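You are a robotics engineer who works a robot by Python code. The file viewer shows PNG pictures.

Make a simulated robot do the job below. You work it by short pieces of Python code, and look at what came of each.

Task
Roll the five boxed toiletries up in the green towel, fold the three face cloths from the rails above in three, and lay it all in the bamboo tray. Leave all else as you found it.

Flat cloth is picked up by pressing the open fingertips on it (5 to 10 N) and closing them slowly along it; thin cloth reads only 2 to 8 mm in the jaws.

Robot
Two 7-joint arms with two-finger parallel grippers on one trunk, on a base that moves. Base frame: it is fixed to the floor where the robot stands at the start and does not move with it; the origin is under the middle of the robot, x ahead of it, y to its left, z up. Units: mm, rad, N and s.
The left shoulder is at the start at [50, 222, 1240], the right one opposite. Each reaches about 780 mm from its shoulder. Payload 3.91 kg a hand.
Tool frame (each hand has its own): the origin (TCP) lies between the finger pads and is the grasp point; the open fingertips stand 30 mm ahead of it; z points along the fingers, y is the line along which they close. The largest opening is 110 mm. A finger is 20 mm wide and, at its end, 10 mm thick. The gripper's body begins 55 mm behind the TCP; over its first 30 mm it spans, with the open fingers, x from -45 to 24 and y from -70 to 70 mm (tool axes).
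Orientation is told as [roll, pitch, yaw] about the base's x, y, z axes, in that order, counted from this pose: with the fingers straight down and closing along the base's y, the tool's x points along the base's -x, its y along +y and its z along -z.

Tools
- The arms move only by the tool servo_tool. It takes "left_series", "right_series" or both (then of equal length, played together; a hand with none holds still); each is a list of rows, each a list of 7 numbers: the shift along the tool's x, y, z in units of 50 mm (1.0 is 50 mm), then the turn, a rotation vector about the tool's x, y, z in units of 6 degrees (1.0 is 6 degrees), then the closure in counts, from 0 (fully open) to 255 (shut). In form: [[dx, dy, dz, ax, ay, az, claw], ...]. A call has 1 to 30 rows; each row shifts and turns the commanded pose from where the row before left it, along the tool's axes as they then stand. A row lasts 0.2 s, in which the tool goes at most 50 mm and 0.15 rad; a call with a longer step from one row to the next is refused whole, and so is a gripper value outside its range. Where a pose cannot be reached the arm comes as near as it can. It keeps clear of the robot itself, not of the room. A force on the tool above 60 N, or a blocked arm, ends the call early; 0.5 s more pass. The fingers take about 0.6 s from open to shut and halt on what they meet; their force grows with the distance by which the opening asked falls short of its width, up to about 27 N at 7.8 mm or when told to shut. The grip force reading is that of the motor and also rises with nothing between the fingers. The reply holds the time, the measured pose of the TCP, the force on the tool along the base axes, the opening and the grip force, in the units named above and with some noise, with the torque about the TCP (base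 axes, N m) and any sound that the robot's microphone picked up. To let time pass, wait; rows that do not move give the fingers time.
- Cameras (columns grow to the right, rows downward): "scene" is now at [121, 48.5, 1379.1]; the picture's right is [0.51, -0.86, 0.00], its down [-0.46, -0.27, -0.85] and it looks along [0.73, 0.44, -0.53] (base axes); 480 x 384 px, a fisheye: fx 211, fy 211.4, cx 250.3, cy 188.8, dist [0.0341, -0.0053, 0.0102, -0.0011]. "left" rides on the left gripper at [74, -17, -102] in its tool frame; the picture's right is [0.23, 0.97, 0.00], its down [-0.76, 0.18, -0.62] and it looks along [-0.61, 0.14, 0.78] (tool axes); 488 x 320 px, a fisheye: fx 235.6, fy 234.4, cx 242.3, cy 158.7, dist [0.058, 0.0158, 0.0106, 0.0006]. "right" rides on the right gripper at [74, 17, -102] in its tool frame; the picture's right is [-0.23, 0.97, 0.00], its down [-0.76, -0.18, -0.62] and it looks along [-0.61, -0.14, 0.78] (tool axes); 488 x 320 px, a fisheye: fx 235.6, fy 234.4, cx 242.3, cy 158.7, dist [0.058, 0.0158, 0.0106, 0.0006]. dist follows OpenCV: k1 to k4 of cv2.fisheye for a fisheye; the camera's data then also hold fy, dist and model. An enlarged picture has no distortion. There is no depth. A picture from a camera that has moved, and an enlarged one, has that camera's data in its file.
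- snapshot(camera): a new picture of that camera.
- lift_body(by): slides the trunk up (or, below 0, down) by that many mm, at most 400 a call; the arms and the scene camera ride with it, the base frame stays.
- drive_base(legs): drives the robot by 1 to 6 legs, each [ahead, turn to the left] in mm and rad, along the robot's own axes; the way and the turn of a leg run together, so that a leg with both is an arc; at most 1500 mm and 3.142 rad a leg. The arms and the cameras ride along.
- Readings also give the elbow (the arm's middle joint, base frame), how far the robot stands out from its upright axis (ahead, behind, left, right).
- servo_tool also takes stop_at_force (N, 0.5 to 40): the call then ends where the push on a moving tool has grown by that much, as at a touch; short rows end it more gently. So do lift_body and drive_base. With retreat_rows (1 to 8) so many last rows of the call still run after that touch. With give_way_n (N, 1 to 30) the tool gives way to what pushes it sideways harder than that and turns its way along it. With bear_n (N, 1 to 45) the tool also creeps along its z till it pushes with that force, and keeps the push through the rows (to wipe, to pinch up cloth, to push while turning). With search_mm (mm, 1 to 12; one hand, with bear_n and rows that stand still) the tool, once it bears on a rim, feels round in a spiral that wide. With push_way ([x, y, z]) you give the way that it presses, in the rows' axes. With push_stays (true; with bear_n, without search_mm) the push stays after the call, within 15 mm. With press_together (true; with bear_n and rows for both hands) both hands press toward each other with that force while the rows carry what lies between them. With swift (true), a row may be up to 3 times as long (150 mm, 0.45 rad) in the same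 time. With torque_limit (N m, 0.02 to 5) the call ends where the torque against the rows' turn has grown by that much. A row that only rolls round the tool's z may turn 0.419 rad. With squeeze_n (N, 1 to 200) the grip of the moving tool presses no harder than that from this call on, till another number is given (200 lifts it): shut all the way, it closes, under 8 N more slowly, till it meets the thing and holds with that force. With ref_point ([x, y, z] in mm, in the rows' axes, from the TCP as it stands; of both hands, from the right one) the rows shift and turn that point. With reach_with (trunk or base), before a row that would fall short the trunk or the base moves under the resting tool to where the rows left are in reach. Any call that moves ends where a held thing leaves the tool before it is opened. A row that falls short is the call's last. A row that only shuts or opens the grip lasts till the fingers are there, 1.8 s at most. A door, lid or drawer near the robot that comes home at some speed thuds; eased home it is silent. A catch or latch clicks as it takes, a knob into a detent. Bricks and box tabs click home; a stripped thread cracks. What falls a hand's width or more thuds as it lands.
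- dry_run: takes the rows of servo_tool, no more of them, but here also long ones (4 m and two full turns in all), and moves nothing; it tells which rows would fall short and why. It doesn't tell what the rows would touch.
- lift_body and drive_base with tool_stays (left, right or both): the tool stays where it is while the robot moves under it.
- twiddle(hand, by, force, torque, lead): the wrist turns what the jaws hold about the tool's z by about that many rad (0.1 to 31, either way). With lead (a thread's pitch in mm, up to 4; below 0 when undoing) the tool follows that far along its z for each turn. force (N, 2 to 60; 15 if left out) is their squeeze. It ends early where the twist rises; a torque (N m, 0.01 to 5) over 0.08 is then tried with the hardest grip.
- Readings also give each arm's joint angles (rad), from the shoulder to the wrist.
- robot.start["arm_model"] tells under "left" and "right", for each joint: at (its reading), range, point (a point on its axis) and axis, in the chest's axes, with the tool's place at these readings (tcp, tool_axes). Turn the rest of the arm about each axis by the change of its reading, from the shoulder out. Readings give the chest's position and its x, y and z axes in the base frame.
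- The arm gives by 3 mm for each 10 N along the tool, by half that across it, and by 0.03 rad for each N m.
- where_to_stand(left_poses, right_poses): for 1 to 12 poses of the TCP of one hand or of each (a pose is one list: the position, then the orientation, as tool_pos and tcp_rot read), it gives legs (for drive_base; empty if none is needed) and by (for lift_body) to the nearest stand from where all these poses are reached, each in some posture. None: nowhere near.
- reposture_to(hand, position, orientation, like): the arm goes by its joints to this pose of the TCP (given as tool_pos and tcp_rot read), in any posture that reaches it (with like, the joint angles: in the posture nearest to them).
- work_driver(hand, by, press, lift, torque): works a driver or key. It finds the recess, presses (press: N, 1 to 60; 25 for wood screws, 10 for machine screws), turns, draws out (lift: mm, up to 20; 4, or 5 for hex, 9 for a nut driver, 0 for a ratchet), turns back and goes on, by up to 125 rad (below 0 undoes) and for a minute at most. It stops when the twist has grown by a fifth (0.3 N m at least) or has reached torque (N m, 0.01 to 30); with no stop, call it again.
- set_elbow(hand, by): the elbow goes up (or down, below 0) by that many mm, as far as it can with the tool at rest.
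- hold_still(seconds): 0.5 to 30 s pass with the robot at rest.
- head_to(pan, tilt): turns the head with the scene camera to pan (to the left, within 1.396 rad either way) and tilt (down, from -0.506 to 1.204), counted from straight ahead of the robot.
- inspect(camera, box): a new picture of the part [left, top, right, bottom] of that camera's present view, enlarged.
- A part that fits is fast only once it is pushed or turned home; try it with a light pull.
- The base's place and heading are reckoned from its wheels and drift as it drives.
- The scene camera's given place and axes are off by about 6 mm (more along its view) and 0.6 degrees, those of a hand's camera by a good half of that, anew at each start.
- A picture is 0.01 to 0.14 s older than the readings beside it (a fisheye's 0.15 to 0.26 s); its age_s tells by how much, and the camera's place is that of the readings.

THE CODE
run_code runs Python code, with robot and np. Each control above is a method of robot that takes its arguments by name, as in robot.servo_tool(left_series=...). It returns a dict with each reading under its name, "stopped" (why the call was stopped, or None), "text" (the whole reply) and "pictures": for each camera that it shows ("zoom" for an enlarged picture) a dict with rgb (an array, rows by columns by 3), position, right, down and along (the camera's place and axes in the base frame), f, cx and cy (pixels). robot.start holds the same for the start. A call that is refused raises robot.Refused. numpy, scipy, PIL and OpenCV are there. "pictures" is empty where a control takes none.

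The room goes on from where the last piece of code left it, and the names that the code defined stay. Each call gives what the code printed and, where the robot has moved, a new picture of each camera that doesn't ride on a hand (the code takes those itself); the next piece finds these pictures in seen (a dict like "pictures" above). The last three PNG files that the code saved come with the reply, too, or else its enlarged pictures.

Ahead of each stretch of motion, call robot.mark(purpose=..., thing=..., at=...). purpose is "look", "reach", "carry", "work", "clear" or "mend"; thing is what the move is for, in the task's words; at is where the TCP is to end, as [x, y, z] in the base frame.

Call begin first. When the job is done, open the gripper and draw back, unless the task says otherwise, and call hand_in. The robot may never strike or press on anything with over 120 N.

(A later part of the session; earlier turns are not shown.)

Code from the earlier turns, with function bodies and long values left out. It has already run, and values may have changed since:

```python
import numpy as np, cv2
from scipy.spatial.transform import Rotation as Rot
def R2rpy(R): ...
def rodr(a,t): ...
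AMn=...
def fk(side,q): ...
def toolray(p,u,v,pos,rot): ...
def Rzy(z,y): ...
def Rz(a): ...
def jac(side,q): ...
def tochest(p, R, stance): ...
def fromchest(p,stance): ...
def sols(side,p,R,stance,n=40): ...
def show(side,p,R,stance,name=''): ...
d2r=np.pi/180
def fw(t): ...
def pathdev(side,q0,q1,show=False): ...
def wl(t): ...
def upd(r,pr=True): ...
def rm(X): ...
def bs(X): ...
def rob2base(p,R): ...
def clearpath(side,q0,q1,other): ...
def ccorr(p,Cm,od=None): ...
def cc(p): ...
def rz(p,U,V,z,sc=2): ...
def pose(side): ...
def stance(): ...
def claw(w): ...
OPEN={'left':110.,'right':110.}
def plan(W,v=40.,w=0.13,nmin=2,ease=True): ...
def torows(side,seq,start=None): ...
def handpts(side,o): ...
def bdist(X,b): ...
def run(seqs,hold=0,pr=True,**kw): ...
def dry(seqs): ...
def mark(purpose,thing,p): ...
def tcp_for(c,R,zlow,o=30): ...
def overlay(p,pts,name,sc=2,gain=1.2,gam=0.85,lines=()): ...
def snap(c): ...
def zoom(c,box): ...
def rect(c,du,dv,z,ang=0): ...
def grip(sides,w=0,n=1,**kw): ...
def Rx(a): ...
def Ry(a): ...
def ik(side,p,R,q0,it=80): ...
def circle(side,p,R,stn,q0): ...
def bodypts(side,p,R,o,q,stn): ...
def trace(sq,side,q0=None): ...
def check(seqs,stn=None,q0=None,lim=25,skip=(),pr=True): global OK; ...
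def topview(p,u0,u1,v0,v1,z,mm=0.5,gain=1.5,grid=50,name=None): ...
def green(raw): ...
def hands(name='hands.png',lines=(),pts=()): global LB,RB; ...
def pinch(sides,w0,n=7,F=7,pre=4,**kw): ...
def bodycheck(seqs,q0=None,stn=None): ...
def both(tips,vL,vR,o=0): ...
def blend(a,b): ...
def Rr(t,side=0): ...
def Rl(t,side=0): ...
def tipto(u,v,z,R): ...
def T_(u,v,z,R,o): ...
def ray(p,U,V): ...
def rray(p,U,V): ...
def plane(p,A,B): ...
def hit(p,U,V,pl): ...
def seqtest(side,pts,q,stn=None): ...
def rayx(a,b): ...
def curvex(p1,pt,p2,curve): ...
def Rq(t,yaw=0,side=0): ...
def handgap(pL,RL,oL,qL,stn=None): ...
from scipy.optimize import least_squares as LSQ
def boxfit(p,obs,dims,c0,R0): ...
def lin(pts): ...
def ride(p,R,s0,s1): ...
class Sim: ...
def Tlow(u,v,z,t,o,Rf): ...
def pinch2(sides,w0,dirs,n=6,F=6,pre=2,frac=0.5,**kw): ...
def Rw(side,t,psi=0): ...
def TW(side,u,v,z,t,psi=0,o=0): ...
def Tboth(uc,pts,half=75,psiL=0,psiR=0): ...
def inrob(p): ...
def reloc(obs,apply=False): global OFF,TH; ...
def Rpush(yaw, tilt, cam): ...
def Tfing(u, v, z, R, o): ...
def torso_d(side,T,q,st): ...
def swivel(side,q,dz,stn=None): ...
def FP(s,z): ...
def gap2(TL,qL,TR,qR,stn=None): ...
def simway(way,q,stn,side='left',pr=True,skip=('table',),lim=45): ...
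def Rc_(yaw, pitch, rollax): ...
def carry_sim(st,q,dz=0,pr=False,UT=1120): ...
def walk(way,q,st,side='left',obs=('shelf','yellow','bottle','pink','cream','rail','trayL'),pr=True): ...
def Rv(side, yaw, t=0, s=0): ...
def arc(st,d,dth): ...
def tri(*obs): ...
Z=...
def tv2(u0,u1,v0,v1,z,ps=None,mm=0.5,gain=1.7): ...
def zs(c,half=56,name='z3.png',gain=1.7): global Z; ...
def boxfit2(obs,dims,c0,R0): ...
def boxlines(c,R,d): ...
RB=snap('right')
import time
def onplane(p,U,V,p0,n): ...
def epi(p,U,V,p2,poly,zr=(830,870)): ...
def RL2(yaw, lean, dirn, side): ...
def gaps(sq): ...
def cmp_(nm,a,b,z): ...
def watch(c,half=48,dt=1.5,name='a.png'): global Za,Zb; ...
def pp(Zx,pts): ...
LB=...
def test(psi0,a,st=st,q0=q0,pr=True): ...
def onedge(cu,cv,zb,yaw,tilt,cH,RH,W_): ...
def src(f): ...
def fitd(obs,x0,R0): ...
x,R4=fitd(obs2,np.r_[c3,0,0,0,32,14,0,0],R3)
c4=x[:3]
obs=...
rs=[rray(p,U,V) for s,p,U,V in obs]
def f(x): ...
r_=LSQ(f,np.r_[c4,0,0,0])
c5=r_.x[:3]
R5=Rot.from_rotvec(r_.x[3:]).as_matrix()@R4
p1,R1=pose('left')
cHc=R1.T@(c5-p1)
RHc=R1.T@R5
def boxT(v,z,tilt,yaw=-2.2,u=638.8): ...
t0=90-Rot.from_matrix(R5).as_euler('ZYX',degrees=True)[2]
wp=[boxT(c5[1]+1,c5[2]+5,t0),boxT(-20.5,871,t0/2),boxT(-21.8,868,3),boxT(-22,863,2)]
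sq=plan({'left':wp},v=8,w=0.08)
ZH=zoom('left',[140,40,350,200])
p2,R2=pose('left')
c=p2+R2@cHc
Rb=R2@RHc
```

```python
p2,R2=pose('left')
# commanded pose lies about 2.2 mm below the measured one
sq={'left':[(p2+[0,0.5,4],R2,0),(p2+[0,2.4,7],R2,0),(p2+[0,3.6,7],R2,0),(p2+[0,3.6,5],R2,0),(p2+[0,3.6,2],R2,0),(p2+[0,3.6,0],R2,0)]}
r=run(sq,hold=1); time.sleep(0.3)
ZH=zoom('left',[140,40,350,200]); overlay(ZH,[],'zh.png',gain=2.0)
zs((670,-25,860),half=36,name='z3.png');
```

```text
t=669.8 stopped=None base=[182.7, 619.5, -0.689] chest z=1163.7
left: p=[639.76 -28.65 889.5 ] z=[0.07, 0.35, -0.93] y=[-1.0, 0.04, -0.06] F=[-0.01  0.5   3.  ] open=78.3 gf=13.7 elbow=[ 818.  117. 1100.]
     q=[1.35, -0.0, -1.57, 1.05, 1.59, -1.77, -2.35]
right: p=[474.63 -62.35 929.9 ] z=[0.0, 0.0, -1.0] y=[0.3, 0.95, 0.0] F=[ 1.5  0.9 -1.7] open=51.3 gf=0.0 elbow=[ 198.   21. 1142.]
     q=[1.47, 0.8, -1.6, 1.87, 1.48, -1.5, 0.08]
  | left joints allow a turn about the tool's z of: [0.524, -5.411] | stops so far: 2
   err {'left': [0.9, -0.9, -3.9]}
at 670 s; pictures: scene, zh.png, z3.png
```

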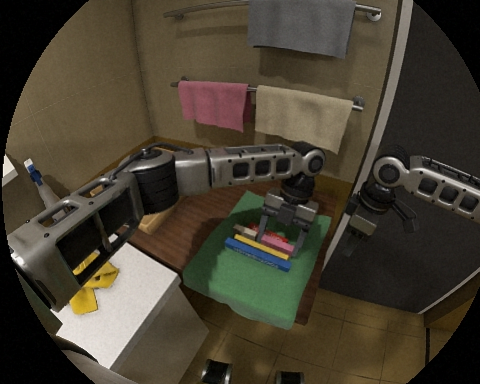

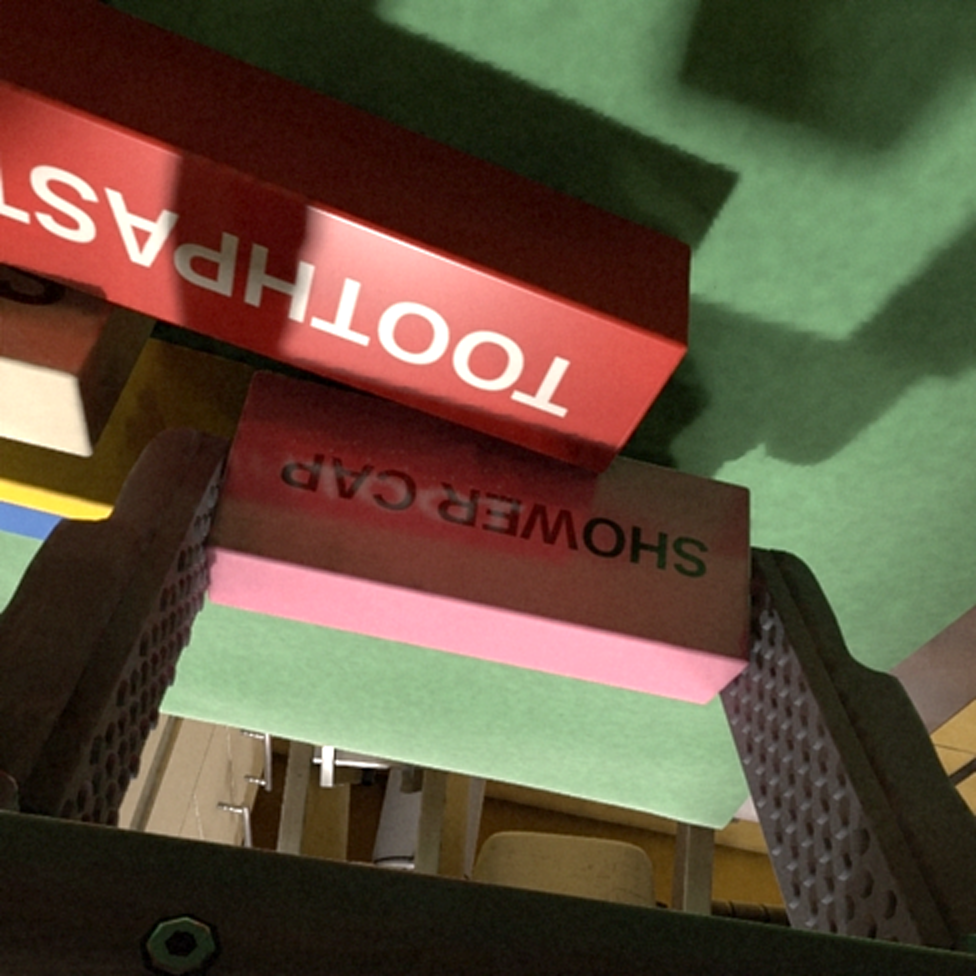

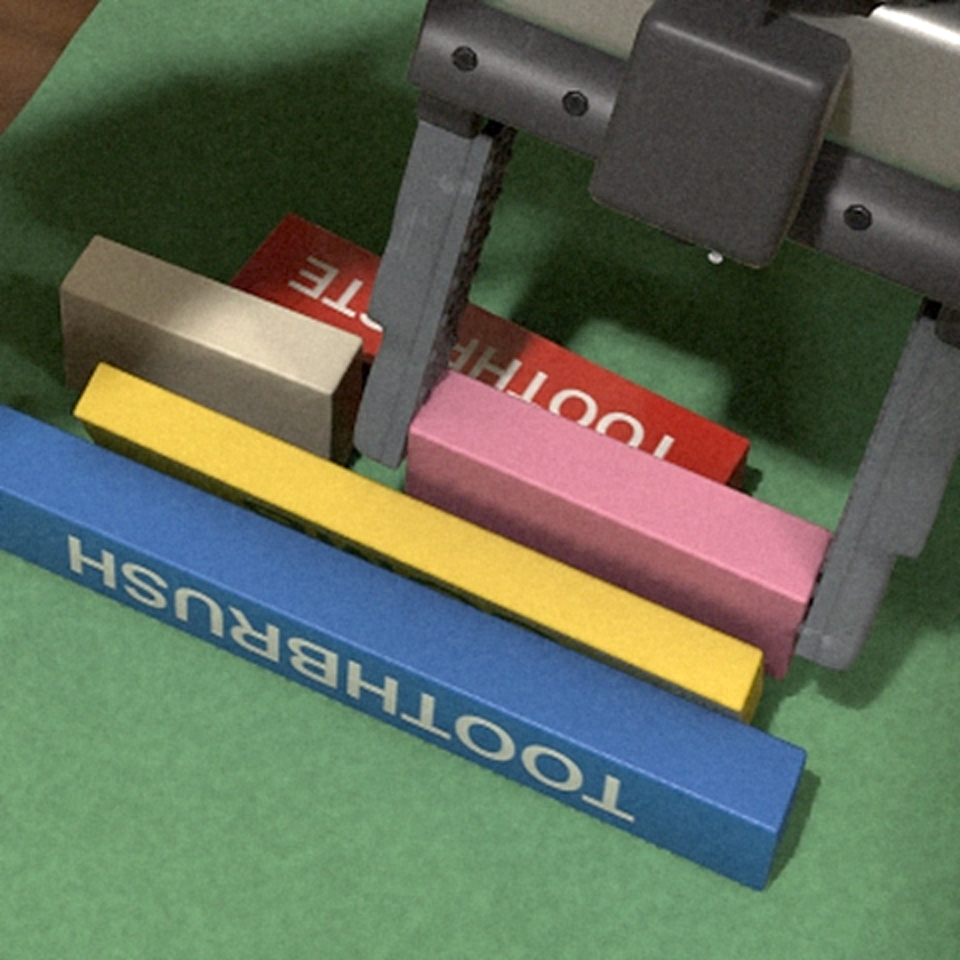

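```python
mark('clear','cap box',pose('left')[0])
r=grip(['left'],85,n=2); upd(r)
watch((680,-25,860),half=40,dt=1.5,name='a.png')
```

```text
t=670.7 stopped=None base=[182.7, 619.5, -0.689] chest z=1163.7
left: p=[639.76 -28.65 889.5 ] z=[0.07, 0.35, -0.93] y=[-1.0, 0.04, -0.06] F=[0.15 0.38 2.9 ] open=85.3 gf=0.1 elbow=[ 818.  117. 1100.]
     q=[1.35, -0.0, -1.57, 1.05, 1.59, -1.77, -2.35]
right: p=[474.69 -62.27 929.8 ] z=[0.0, 0.0, -1.0] y=[0.3, 0.95, 0.0] F=[ 1.44  0.82 -1.6 ] open=51.3 gf=0.0 elbow=[ 198.   21. 1142.]
     q=[1.47, 0.8, -1.6, 1.87, 1.48, -1.5, 0.08]
  | left joints allow a turn about the tool's z of: [0.524, -5.411] | stops so far: 2
at 671 s; pictures: scene, a.png
```

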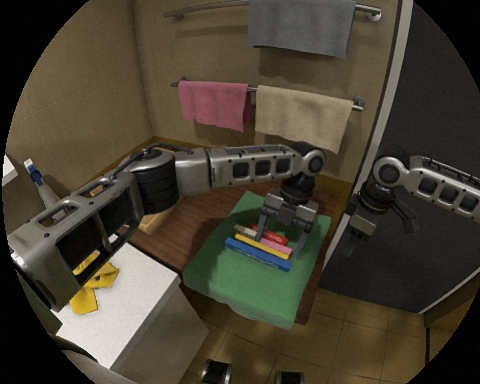

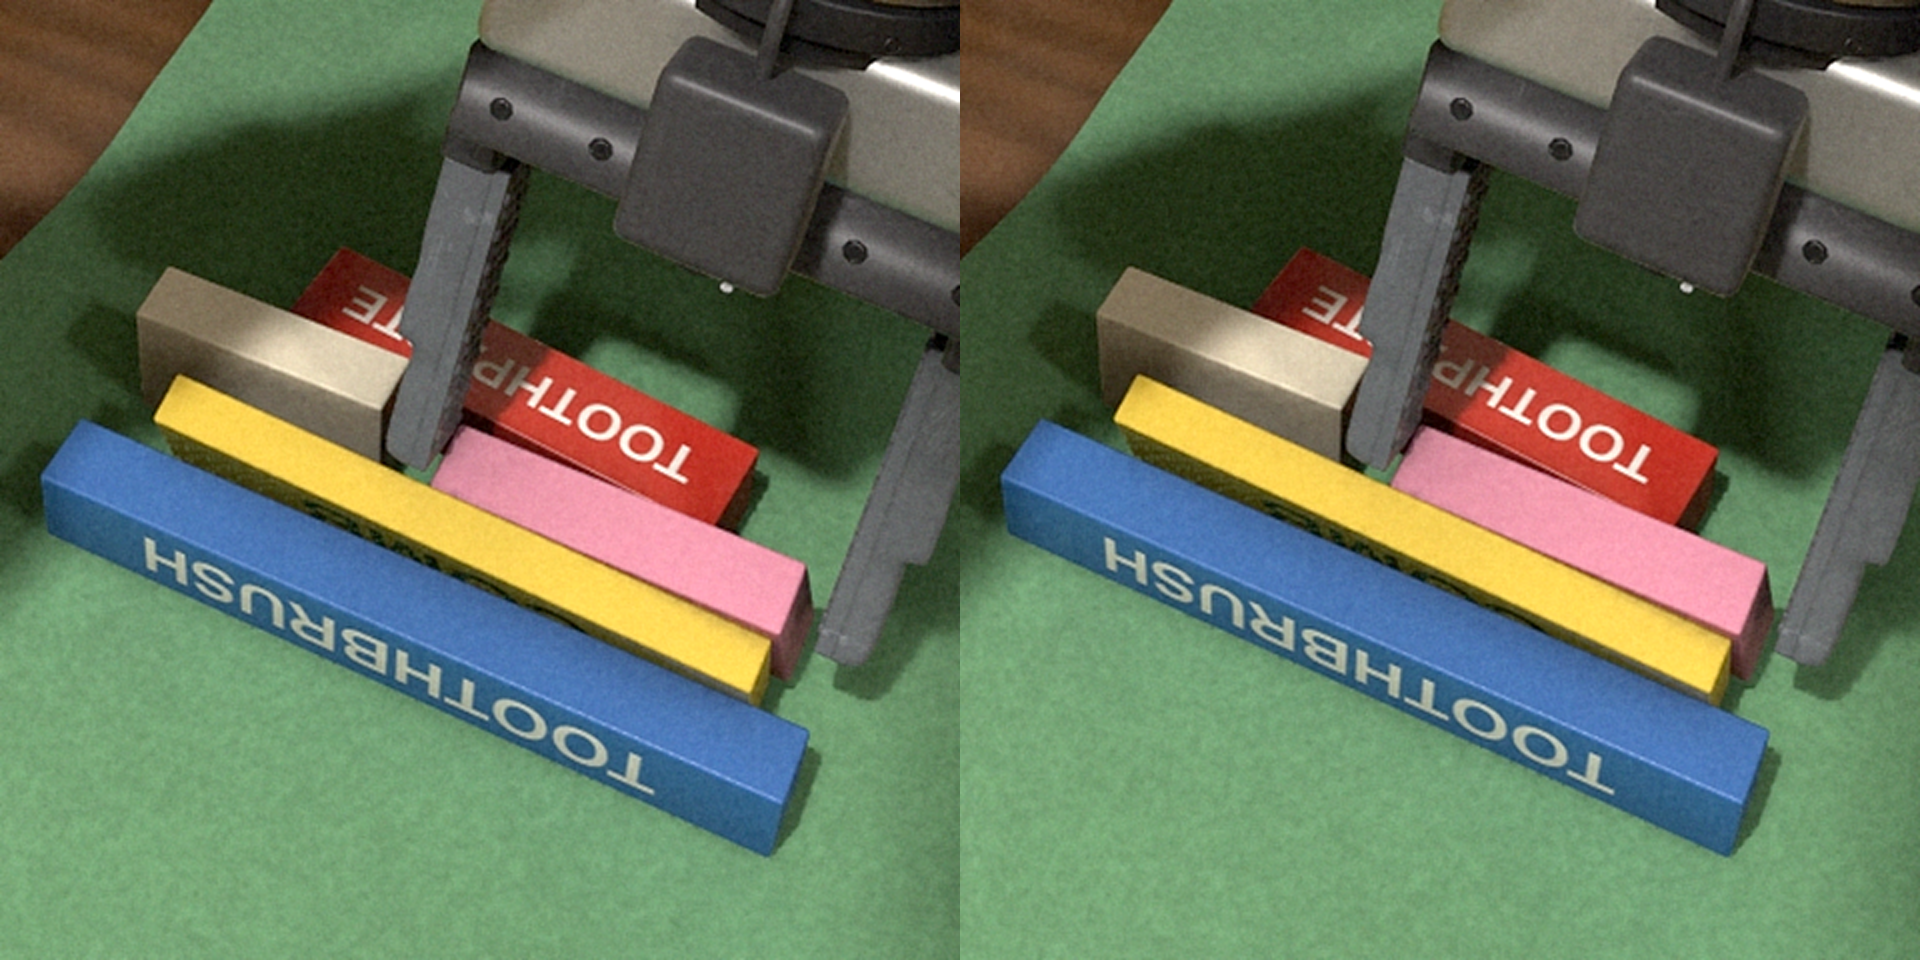

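```python
print(AMn['left']['rng'].round(2).tolist())
zs((560,-190,833),half=40,name='z3.png')
pL,RL_=pose('left'); pR,RR_=pose('right')
cL=np.array([806.6,-206.6]); cR=np.array([526,-205.])
def wrapway(flipL):
    f=-180 if flipL else 0
    L=[];Rr_=[]
    for (v,z,k,lean,du) in [(-195,833.4,0,20,0),(-262,836,0,30,0),(-240,890,0.15,26,4),(-190,940,0.35,14,10),(-120,960,0.55,0,15),(-60,935,0.8,0,15),(-25,890,1,5,15),(-15,850,1,10,15)]:
        L.append(T_(795.6-du,v,z,RL2(43-86*k+f,lean,-47+94*k,'left'),0)); Rr_.append(T_(537+du,v,z,RL2(-227+90*k,lean,-133-94*k,'right'),0))
    return L,Rr_
for flip in(0,1):
    L,Rr_=wrapway(flip)
    if not flip: WL=[(pL+[0,0,24],RL_,85),T_(700,-60,915,RL2(-107,8,-47,'left'),75),T_(760,-130,905,RL2(-32,14,-47,'left'),65),T_(795.6,-195.6,868,L[0][1],58)]
    else: WL=[(pL+[0,0,24],RL_,85),T_(700,-60,915,RL2(-170,0,-47,'left'),75),T_(760,-130,905,RL2(-150,12,-47,'left'),65),T_(795.6,-195.6,868,L[0][1],58)]
    WR=[(pR+[0,0,2],RR_,52),T_(490,-100,905,Rv('right',-148),54),T_(515,-150,895,RL2(-188,12,-137,'right'),56),T_(537,-194,868,Rr_[0][1],56)]
    sq=plan({'left':WL,'right':WR},v=40,w=0.14); q_=check(sq); print(gaps(sq))
    s2={'left':lin([WL[-1]]+L),'right':lin([WR[-1]]+Rr_)}; check(s2,q0=q_)
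```

```text
[[-1.15, 2.97], [-0.4, 2.57], [-2.57, 2.57], [0.03, 2.51], [-2.86, 2.86], [-2.01, 2.01], [-3.0, 3.0]]
left rows 31 ikerr 0.0 margin 0.2 J 6 q [1.31, 0.11, -1.36, 0.84, 0.93, -1.41, 1.23] elbow [ 852.  127. 1092.]
     {}
right rows 31 ikerr 0.0001 margin 0.44 J 6 q [1.43, 0.32, -1.64, 1.21, 1.15, -1.54, 2.02] elbow [ 335.   -8. 1120.]
     {}
(31, 'cam', 'cam')
left rows 23 ikerr 4.2007 margin 0.01 J 1 q [1.46, 0.45, -1.74, 1.5, 1.5, -1.53, 0.05] elbow [ 942.  167. 1131.]
     {('tip', 'table'): (-0.0, 1), ('fing', 'table'): (22.7, 4), ('wrist', 'cream'): (2.4, 7), ('flange', 'cream'): (-3.1, 7), ('neck', 'cream'): (6.1, 7), ('bar', 'cream'): (-2.9, 8), ('box', 'cream'): (-8.4, 9), ('wrist', 'rail'): (18.0, 9)}
right rows 25 ikerr 0.0001 margin 0.27 J 6 q [1.33, 0.46, -1.58, 1.68, 1.46, -1.61, 0.74] elbow [ 294.   -1. 1098.]
     {('tip', 'table'): (-0.3, 1), ('fing', 'table'): (22.2, 4), ('wrist', 'cream'): (2.4, 7), ('flange', 'cream'): (-3.1, 7), ('neck', 'cream'): (6.1, 7), ('bar', 'cream'): (-4.2, 8), ('box', 'cream'): (-8.3, 9), ('wrist', 'rail'): (18.0, 9)}
left rows 18 ikerr 0.0 margin 0.2 J 6 q [1.41, 0.12, -1.59, 0.84, 1.14, -1.32, -1.86] elbow [ 855.  123. 1115.]
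     {('cam', 'cream'): (13.7, 17), ('cam', 'pink'): (15.6, 17)}
right rows 18 ikerr 0.0 margin 0.44 J 6 q [1.43, 0.32, -1.64, 1.21, 1.15, -1.54, 2.02] elbow [ 335.   -8. 1121.]
     {}
(58, 'bar', 'box')
left rows 23 ikerr 2.7994 margin 0.01 J 7 q [-1.14, 2.56, 1.15, 0.04, 2.76, -2.0, -2.99] elbow [ 969.  211. 1263.]
     {('tip', 'table'): (-0.0, 1), ('cam', 'cream'): (-37.3, 10), ('cam', 'pink'): (17.6, 5), ('fing', 'table'): (22.7, 4), ('wrist', 'cream'): (2.4, 7), ('stalk', 'cream'): (-13.3, 7), ('flange', 'cream'): (-3.1, 7), ('neck', 'cream'): (6.1, 7), ('bar', 'cream'): (-2.9, 8), ('wrist', 'rail'): (18.0, 9), ('fore', 'yellow'): (-40.3, 15), ('fore', 'counter'): (-24.8, 15), ('fore', 'bottle'): (19.3, 15)}
right rows 25 ikerr 0.0001 margin 0.28 J 6 q [1.33, 0.46, -1.58, 1.68, 1.46, -1.61, 0.74] elbow [ 294.   -1. 1098.]
     {('tip', 'table'): (-0.3, 1), ('fing', 'table'): (22.2, 4), ('wrist', 'cream'): (2.4, 7), ('flange', 'cream'): (-3.1, 7), ('neck', 'cream'): (6.1, 7), ('bar', 'cream'): (-4.2, 8), ('box', 'cream'): (-8.3, 9), ('wrist', 'rail'): (18.0, 9)}
at 671 s; pictures: z3.png
```

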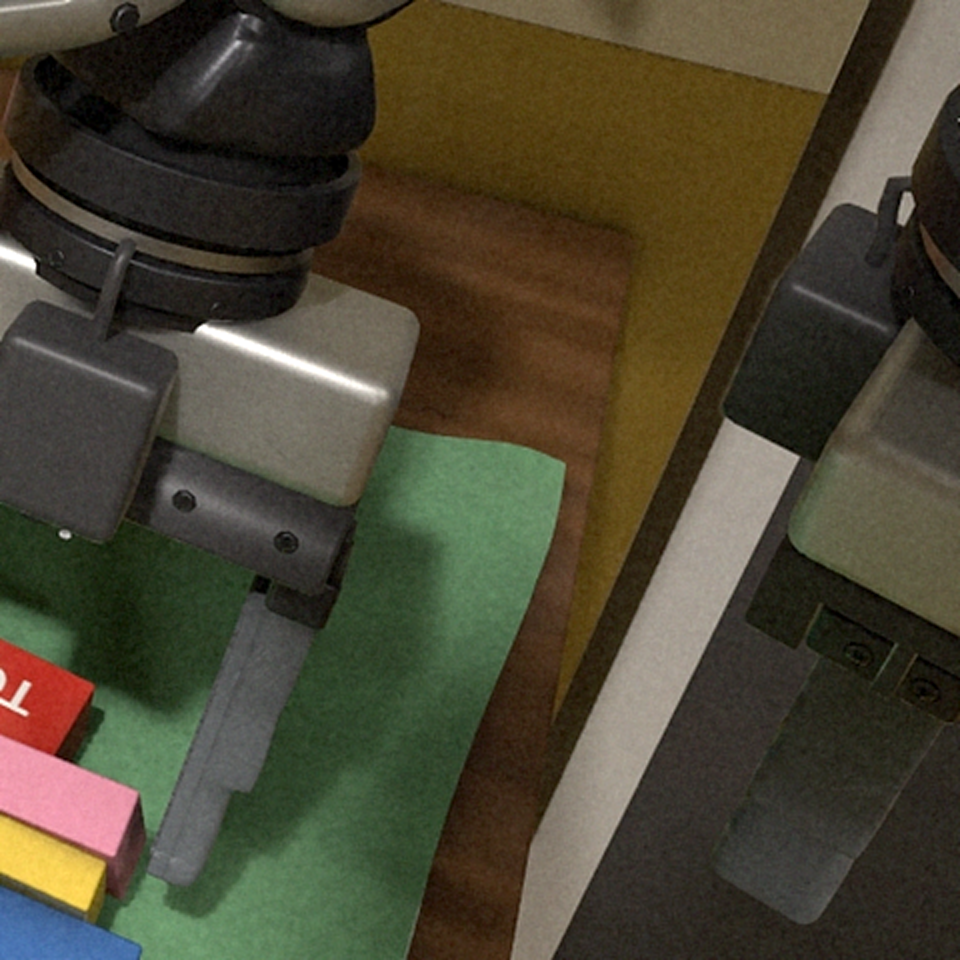

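```python
import linecache
print(onedge.__code__.co_filename, plan.__code__.co_filename)
pre=onedge.__code__.co_filename[:5]
ks=[k for k in linecache.cache if k.startswith(pre)]
print(len(ks),ks[-3:])
hits=[k for k in ks if any('RL2(43' in l or 'RL2(-227' in l for l in linecache.cache[k][2])]
print(hits)
```

```text
code334 code26
77 ['code363', 'code364', 'code365']
['code302', 'code303', 'code308', 'code313', 'code364', 'code365']
at 671 s; pictures: none, as the robot has not moved
```

```python
RLc=RL2(43,20,-47,'left'); RRc=RL2(-227,20,-137,'right')
print('scene corner R',rz(Z,565,464,832).round(1),[rz(Z,U,V,832).round(1).tolist() for U,V in[(520,445),(400,428),(558,530),(530,610),(470,750)]])
WL=[(pL+[0,0,24],RL_,85),T_(708,-60,915,RL2(-107,8,-47,'left'),75),T_(768,-130,905,RL2(-32,14,-47,'left'),65),T_(792,-192,851,RLc,62)]
WR=[(pR+[0,0,2],RR_,52),T_(486,-100,905,Rv('right',-148),54),T_(508,-150,895,RL2(-188,12,-137,'right'),56),T_(541,-190,851,RRc,60)]
sq=plan({'left':WL,'right':WR},v=[14,40,40,25],w=0.14); q_=check(sq); g=gaps(sq); print(g)
for p,R,o in sq['left'][:8]: print((p+30*R[:,2]).round(),round(o))
if OK and g[0]>20:
    mark('reach','green towel',tipto(795.6,-195.6,833.4,RLc)); run(sq,hold=1)
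    time.sleep(0.3); zs((670,-110,840),half=70,name='z3.png',gain=1.8); hands()
```

```text
scene corner R [ 526.9 -201.8  832. ] [[539.5, -203.8, 832.0], [571.5, -196.2, 832.0], [525.6, -176.2, 832.0], [528.6, -145.1, 832.0], [536.0, -94.6, 832.0]]
left rows 32 ikerr 0.0 margin 0.2 J 6 q [1.28, 0.11, -1.37, 0.85, 0.91, -1.39, 1.25] elbow [ 850.  129. 1083.]
     {('tip', 'table'): (17.6, 31)}
right rows 32 ikerr 0.0001 margin 0.44 J 6 q [1.4, 0.29, -1.65, 1.17, 1.15, -1.53, 2.01] elbow [ 345.   -7. 1112.]
     {('tip', 'table'): (17.6, 31)}
(21, 'cam', 'cam')
[642. -18. 869.] 85
[642. -18. 882.] 85
[642. -19. 889.] 84
[644. -21. 894.] 83
[648. -24. 898.] 82
[654. -28. 902.] 81
[662. -32. 906.] 80
[670. -37. 909.] 79
t=678.3 stopped=None base=[182.7, 619.5, -0.689] chest z=1163.8
left: p=[ 785.59 -184.71  878.3 ] z=[0.24, -0.25, -0.94] y=[0.74, 0.68, 0.0] F=[-0.81 -1.14  1.9 ] open=61.3 gf=0.0 elbow=[ 849.  128. 1084.]
     q=[1.28, 0.1, -1.38, 0.83, 0.92, -1.38, 1.24]
right: p=[ 547.93 -182.87  878.8 ] z=[-0.26, -0.23, -0.94] y=[0.68, -0.73, -0.0] F=[ 0.38 -0.15 -1.9 ] open=60.2 gf=0.0 elbow=[ 345.   -7. 1110.]
     q=[1.39, 0.29, -1.64, 1.17, 1.13, -1.54, 2.02]
  | left joints allow a turn about the tool's z of: [4.189, -1.92] | right joints allow a turn about the tool's z of: [1.047, -5.061] | stops so far: 2
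   err {'left': [0.6, -0.2, -0.9], 'right': [-0.6, 0.1, -0.4]}
at 678 s; pictures: scene, z3.png, hands.png
```

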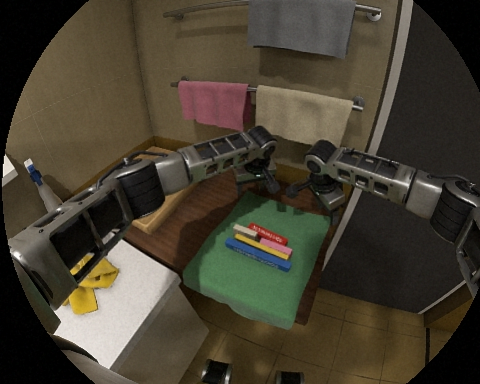

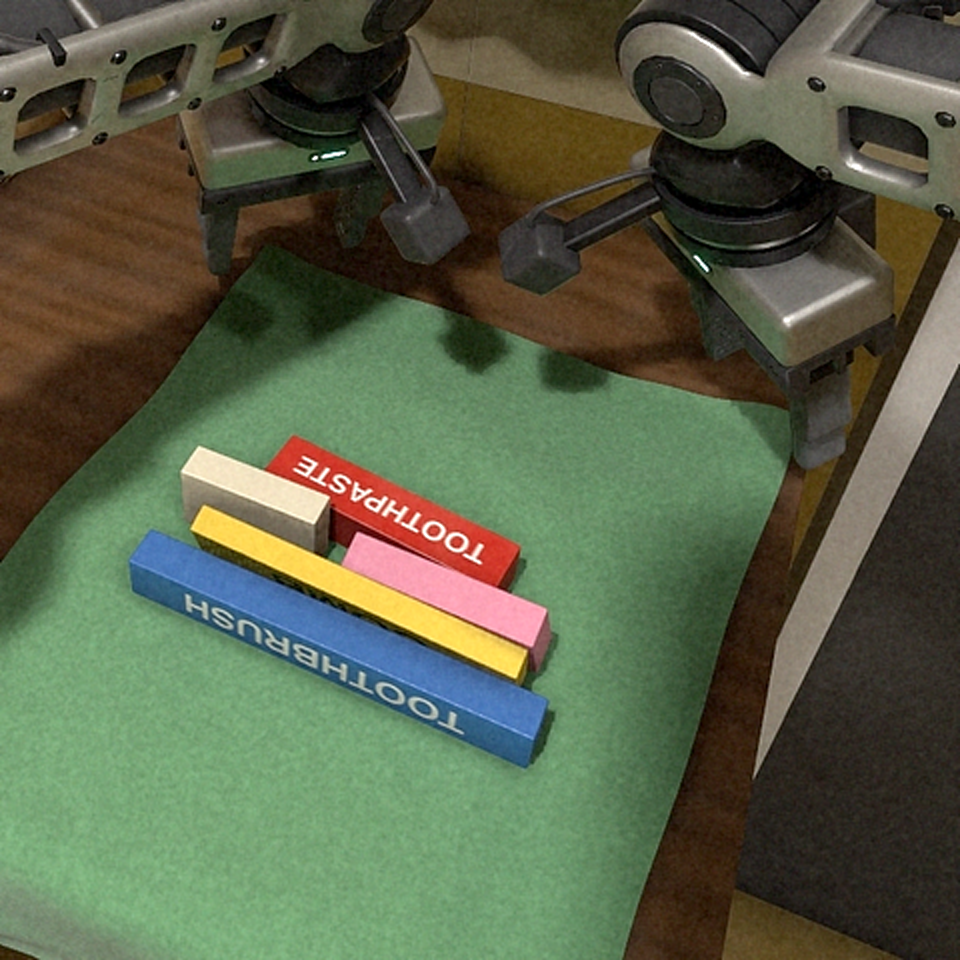

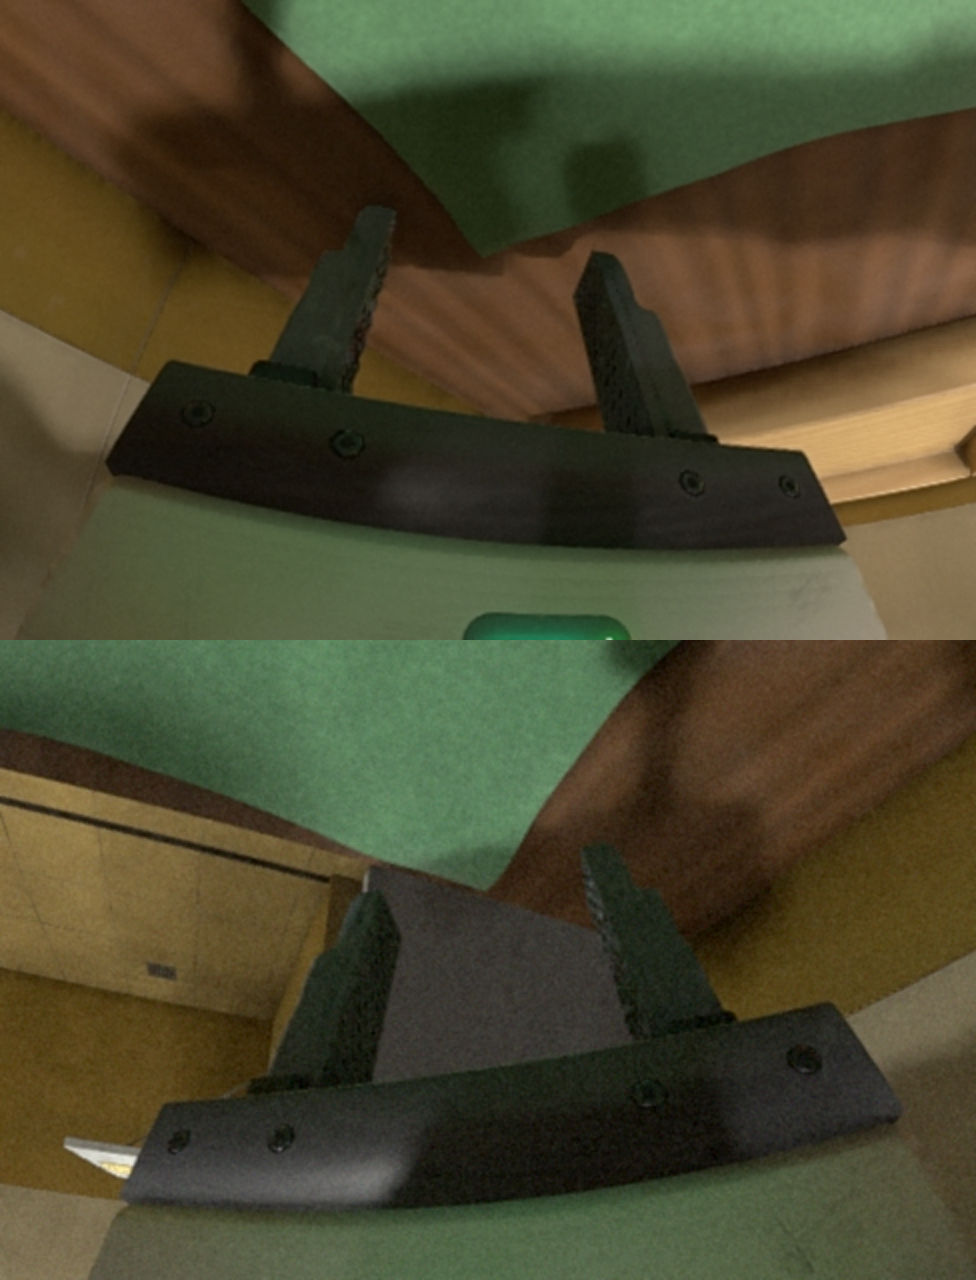

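```python
pL,RL_=pose('left'); pR,RR_=pose('right')
for nm,P,l,z in [('L corner',LB,[(483,256)],832),('L far',LB,[(450,215),(420,180),(370,122)],832),('L side',LB,[(540,238),(600,217),(700,182)],832),
                 ('R corner',RB,[(486,251)],832),('R far',RB,[(510,222),(535,180),(560,140),(600,80)],832),('R side',RB,[(430,236),(380,221),(320,198),(250,168)],832),('table edge',RB,[(585,285),(520,260),(370,226),(200,179),(0,128)],830)]:
    print(nm,[rz(P,U,V,z)[:2].round(1).tolist() for U,V in l])
for nm,U,V,z in [('tb near top -u',533,742,854),('tb near top +u',128,559,854),('tp far -u',521,546,855.5),('tp far +u',294,436,855.5),('soap far +u',197,446,867),('cap far -u',548,609,865)]: print(nm,rz(Z,U,V,z).round(1))
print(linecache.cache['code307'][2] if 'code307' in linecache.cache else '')
```

```text
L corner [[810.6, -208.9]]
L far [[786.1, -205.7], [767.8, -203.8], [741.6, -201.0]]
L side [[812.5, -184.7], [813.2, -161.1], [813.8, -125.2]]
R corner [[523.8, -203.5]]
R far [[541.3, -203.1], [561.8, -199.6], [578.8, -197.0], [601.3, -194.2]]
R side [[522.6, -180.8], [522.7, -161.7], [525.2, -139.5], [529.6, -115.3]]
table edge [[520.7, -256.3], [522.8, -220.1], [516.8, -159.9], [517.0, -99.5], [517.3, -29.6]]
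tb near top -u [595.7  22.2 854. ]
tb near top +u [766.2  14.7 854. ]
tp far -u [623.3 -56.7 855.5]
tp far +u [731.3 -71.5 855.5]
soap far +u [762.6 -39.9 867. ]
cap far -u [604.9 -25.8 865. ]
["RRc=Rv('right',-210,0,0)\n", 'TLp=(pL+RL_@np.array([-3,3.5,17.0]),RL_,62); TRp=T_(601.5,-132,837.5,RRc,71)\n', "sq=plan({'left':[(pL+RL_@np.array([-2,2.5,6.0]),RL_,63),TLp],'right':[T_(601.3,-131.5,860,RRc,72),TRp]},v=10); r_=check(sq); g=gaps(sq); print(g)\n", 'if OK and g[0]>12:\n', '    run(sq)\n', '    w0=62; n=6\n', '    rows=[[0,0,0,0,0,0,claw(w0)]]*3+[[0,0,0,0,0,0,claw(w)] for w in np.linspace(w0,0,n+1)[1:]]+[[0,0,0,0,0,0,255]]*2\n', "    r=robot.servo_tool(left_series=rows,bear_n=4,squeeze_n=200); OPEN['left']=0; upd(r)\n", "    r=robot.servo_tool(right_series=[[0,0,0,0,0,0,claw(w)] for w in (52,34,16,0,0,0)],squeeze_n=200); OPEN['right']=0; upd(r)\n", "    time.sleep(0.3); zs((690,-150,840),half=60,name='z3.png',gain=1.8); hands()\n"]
at 678 s; pictures: none, as the robot has not moved
```

```python
TL=T_(801.2,-196.3,833.6,RLc,60); TR=T_(534.6,-192.4,833.6,RRc,57)
sq=plan({'left':[T_(799,-195,842,RLc,60),TL],'right':[T_(536,-192,842,RRc,57),TR]},v=10); check(sq); print(gaps(sq))
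if OK:
    run(sq,pr=False); n=6
    mk=lambda w0:[[0,0,0,0,0,0,claw(w0)]]*3+[[0,0,0,0,0,0,claw(w)] for w in np.linspace(w0,0,n+1)[1:]]+[[0,0,0,0,0,0,255]]*2
    r=robot.servo_tool(left_series=mk(60),right_series=mk(57),bear_n=4,squeeze_n=200); OPEN['left']=0; OPEN['right']=0; upd(r)
    time.sleep(0.3); zs((670,-130,840),half=66,name='z3.png',gain=1.8); hands()
```

```text
left rows 4 ikerr 0.0001 margin 0.49 J 2 q [1.26, 0.09, -1.38, 0.77, 0.91, -1.33, 1.21] elbow [ 845.  129. 1078.]
     {('tip', 'table'): (0.2, 3), ('fing', 'table'): (23.7, 3)}
right rows 4 ikerr 0.0 margin 0.47 J 6 q [1.36, 0.29, -1.65, 1.15, 1.12, -1.51, 2.0] elbow [ 343.   -5. 1102.]
     {('tip', 'table'): (0.2, 3), ('fing', 'table'): (23.7, 3)}
(27, 'cam', 'cam')
t=683.1 stopped=None base=[182.7, 619.5, -0.689] chest z=1163.8
left: p=[ 793.04 -188.91  860.4 ] z=[0.23, -0.25, -0.94] y=[0.73, 0.68, -0.0] F=[-0.56  1.63  3.5 ] open=3.0 gf=18.2 elbow=[ 842.  128. 1076.]
     q=[1.26, 0.08, -1.37, 0.75, 0.91, -1.32, 1.21]
right: p=[ 541.38 -184.84  862.2 ] z=[-0.25, -0.23, -0.94] y=[0.68, -0.73, 0.0] F=[0.41 0.57 4.  ] open=3.2 gf=19.5 elbow=[ 341.   -5. 1101.]
     q=[1.36, 0.3, -1.64, 1.15, 1.11, -1.51, 2.0]
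  | left joints allow a turn about the tool's z of: [4.189, -1.92] | right joints allow a turn about the tool's z of: [1.047, -5.061] | stops so far: 2
at 683 s; pictures: scene, z3.png, hands.png
```

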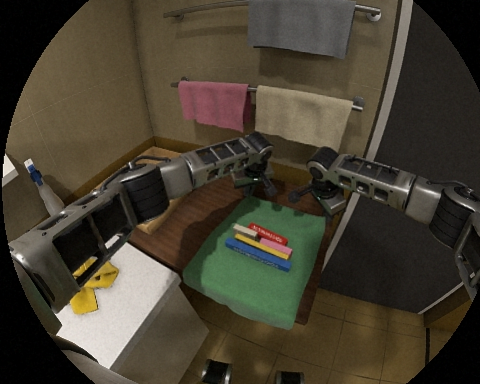

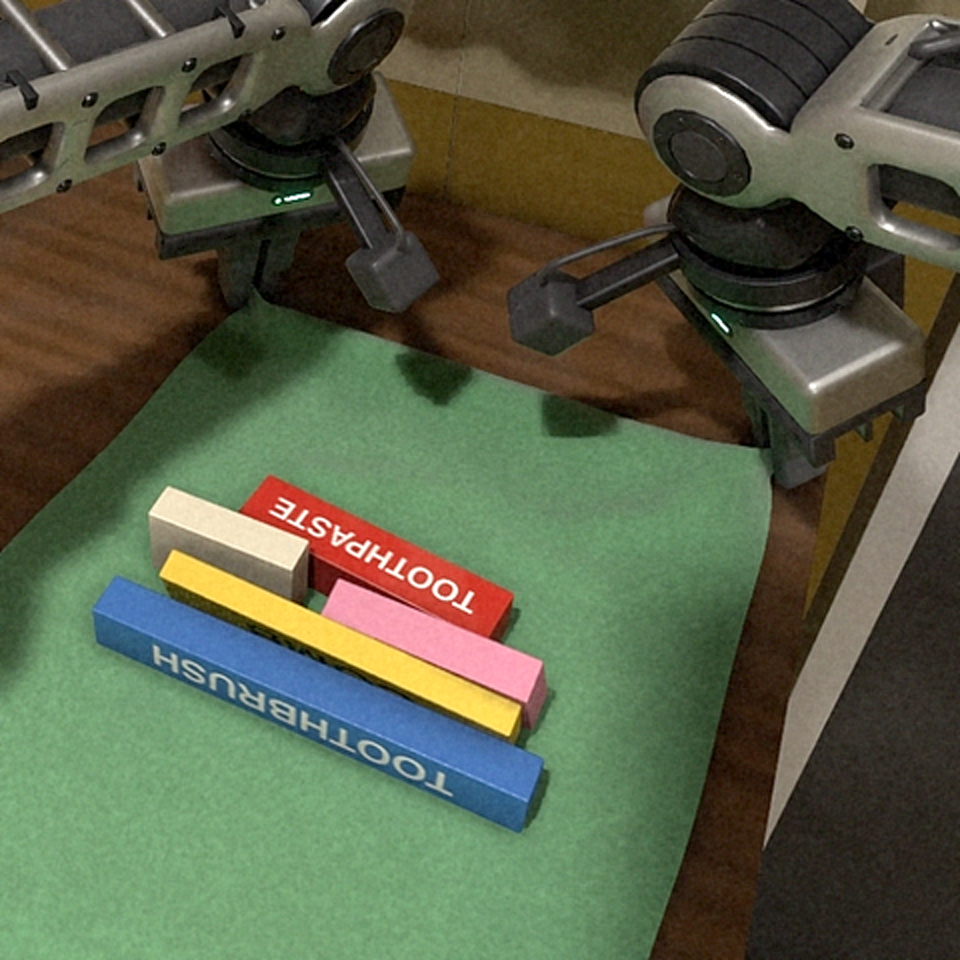

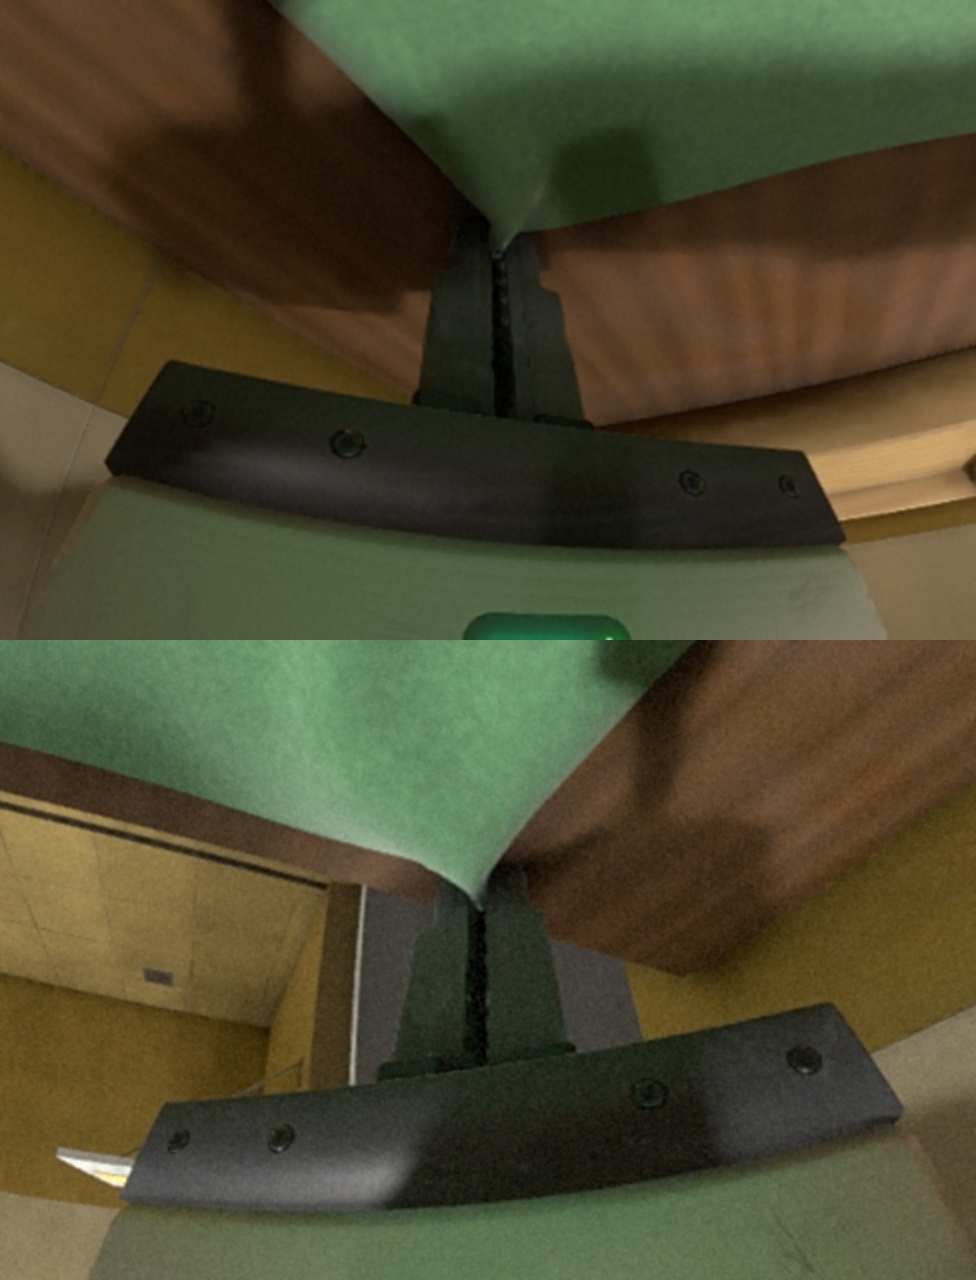

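```python
pL,RL_=pose('left'); pR,RR_=pose('right'); tL=pL+30*RL_[:,2]; tR=pR+30*RR_[:,2]; print(tL,tR)
WL=[T_(tL[0],tL[1]-3,841,RL2(43,22,-52,'left'),0),T_(tL[0]+3,tL[1]-70,842,RL2(40,30,-70,'left'),0)]
WR=[T_(tR[0],tR[1]-3,842,RL2(-227,21,-132,'right'),0),T_(tR[0]+6,tR[1]-69,843,RL2(-224,26,-113,'right'),0)]
sq=plan({'left':WL,'right':WR},v=[7,8]); r_=check(sq); g=gaps(sq); print(g)
if OK and g[0]>15:
    mark('work','green towel',WL[-1][0]); run(sq,hold=1)
    time.sleep(0.3); zs((670,-60,840),half=85,name='z3.png',gain=1.8)
```

```text
[ 800.01 -196.43  832.21] [ 533.95 -191.84  833.99]
left rows 11 ikerr 0.0001 margin 0.35 J 2 q [1.28, -0.05, -1.32, 0.41, 0.9, -0.98, 1.02] elbow [ 803.  118. 1085.]
     {('tip', 'table'): (2.5, 0), ('flange', 'cream'): (24.9, 10)}
right rows 11 ikerr 0.0001 margin 0.5 J 6 q [1.37, 0.26, -1.65, 0.99, 1.01, -1.31, 1.88] elbow [ 351.   -4. 1104.]
     {('tip', 'table'): (4.0, 0), ('flange', 'cream'): (17.3, 10), ('neck', 'cream'): (17.0, 10), ('wrist', 'cream'): (17.9, 10)}
(37, 'cam', 'cam')
t=685.8 stopped=None base=[182.7, 619.5, -0.689] chest z=1163.8
left: p=[ 798.95 -252.52  866.4 ] z=[0.17, -0.47, -0.87] y=[0.78, 0.6, -0.17] F=[-0.88  2.22 -0.2 ] open=2.7 gf=19.0 elbow=[ 802.  118. 1084.]
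     q=[1.28, -0.06, -1.3, 0.41, 0.88, -0.98, 1.01]
right: p=[ 546.   -249.74  867.9 ] z=[-0.17, -0.4, -0.9] y=[0.74, -0.66, 0.16] F=[ 0.74  1.56 -2.1 ] open=3.2 gf=19.2 elbow=[ 352.   -4. 1100.]
     q=[1.35, 0.26, -1.62, 0.98, 0.99, -1.31, 1.87]
  | left joints allow a turn about the tool's z of: [4.014, -2.094] | right joints allow a turn about the tool's z of: [1.222, -4.887] | stops so far: 2
   err {'left': [1.1, -0.2, -1.6], 'right': [0.9, -1.0, -2.1]}
at 686 s; pictures: scene, z3.png
```

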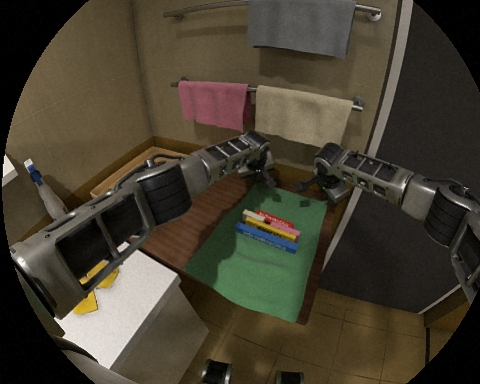

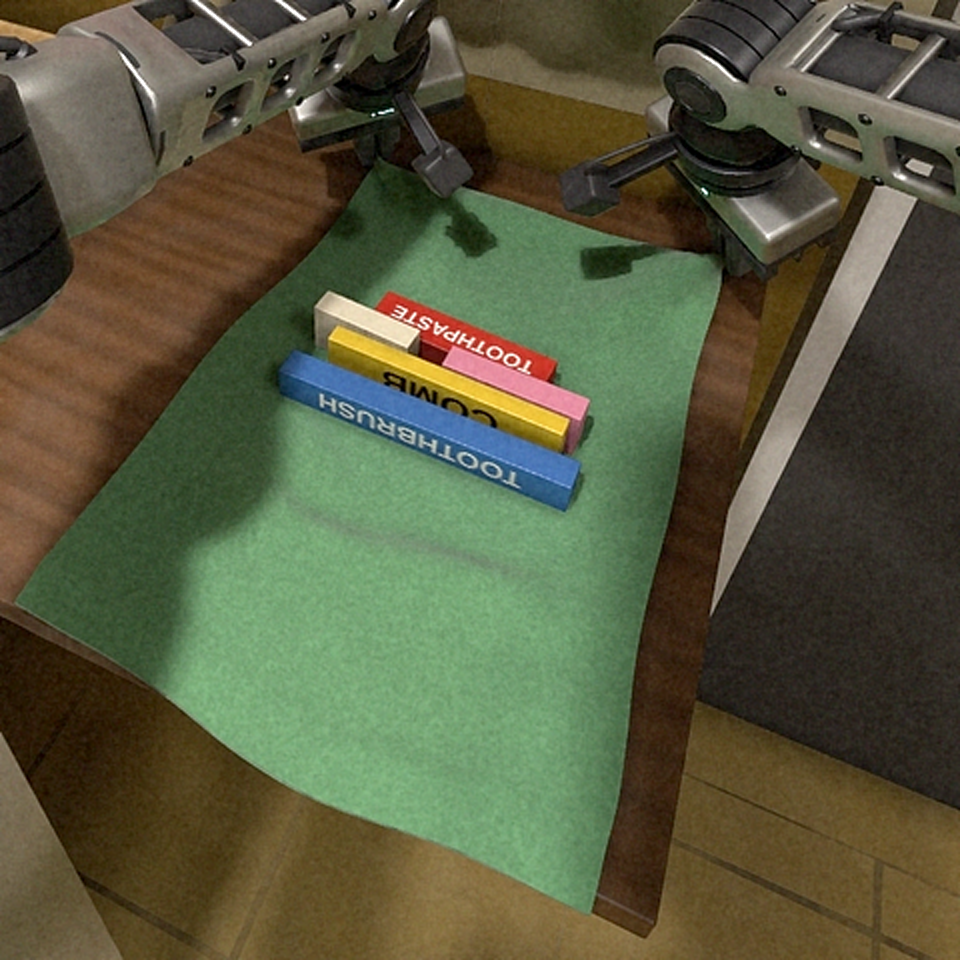

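```python
Z21=Z
print('near edge',[rz(Z21,U,V,832)[:2].round(1).tolist() for U,V in [(17,603),(160,690),(300,795),(450,850),(591,913)]])
print('table edge',[rz(Z21,U,V,830)[:2].round(1).tolist() for U,V in [(0,598),(100,655),(600,897),(655,925)]])
zs((680,-80,850),half=40,name='z3.png',gain=1.8)
pL,RL_=pose('left'); pR,RR_=pose('right'); tL=pL+30*RL_[:,2]; tR=pR+30*RR_[:,2]; print(tL,tR)
```

```text
near edge [[823.0, 122.3], [738.5, 128.2], [662.4, 140.0], [598.8, 132.8], [542.3, 130.0]]
table edge [[833.1, 123.1], [773.0, 125.8], [540.1, 122.8], [518.8, 123.0]]
[ 804.06 -266.59  840.4 ] [ 540.87 -261.81  840.92]
at 686 s; pictures: z3.png
```

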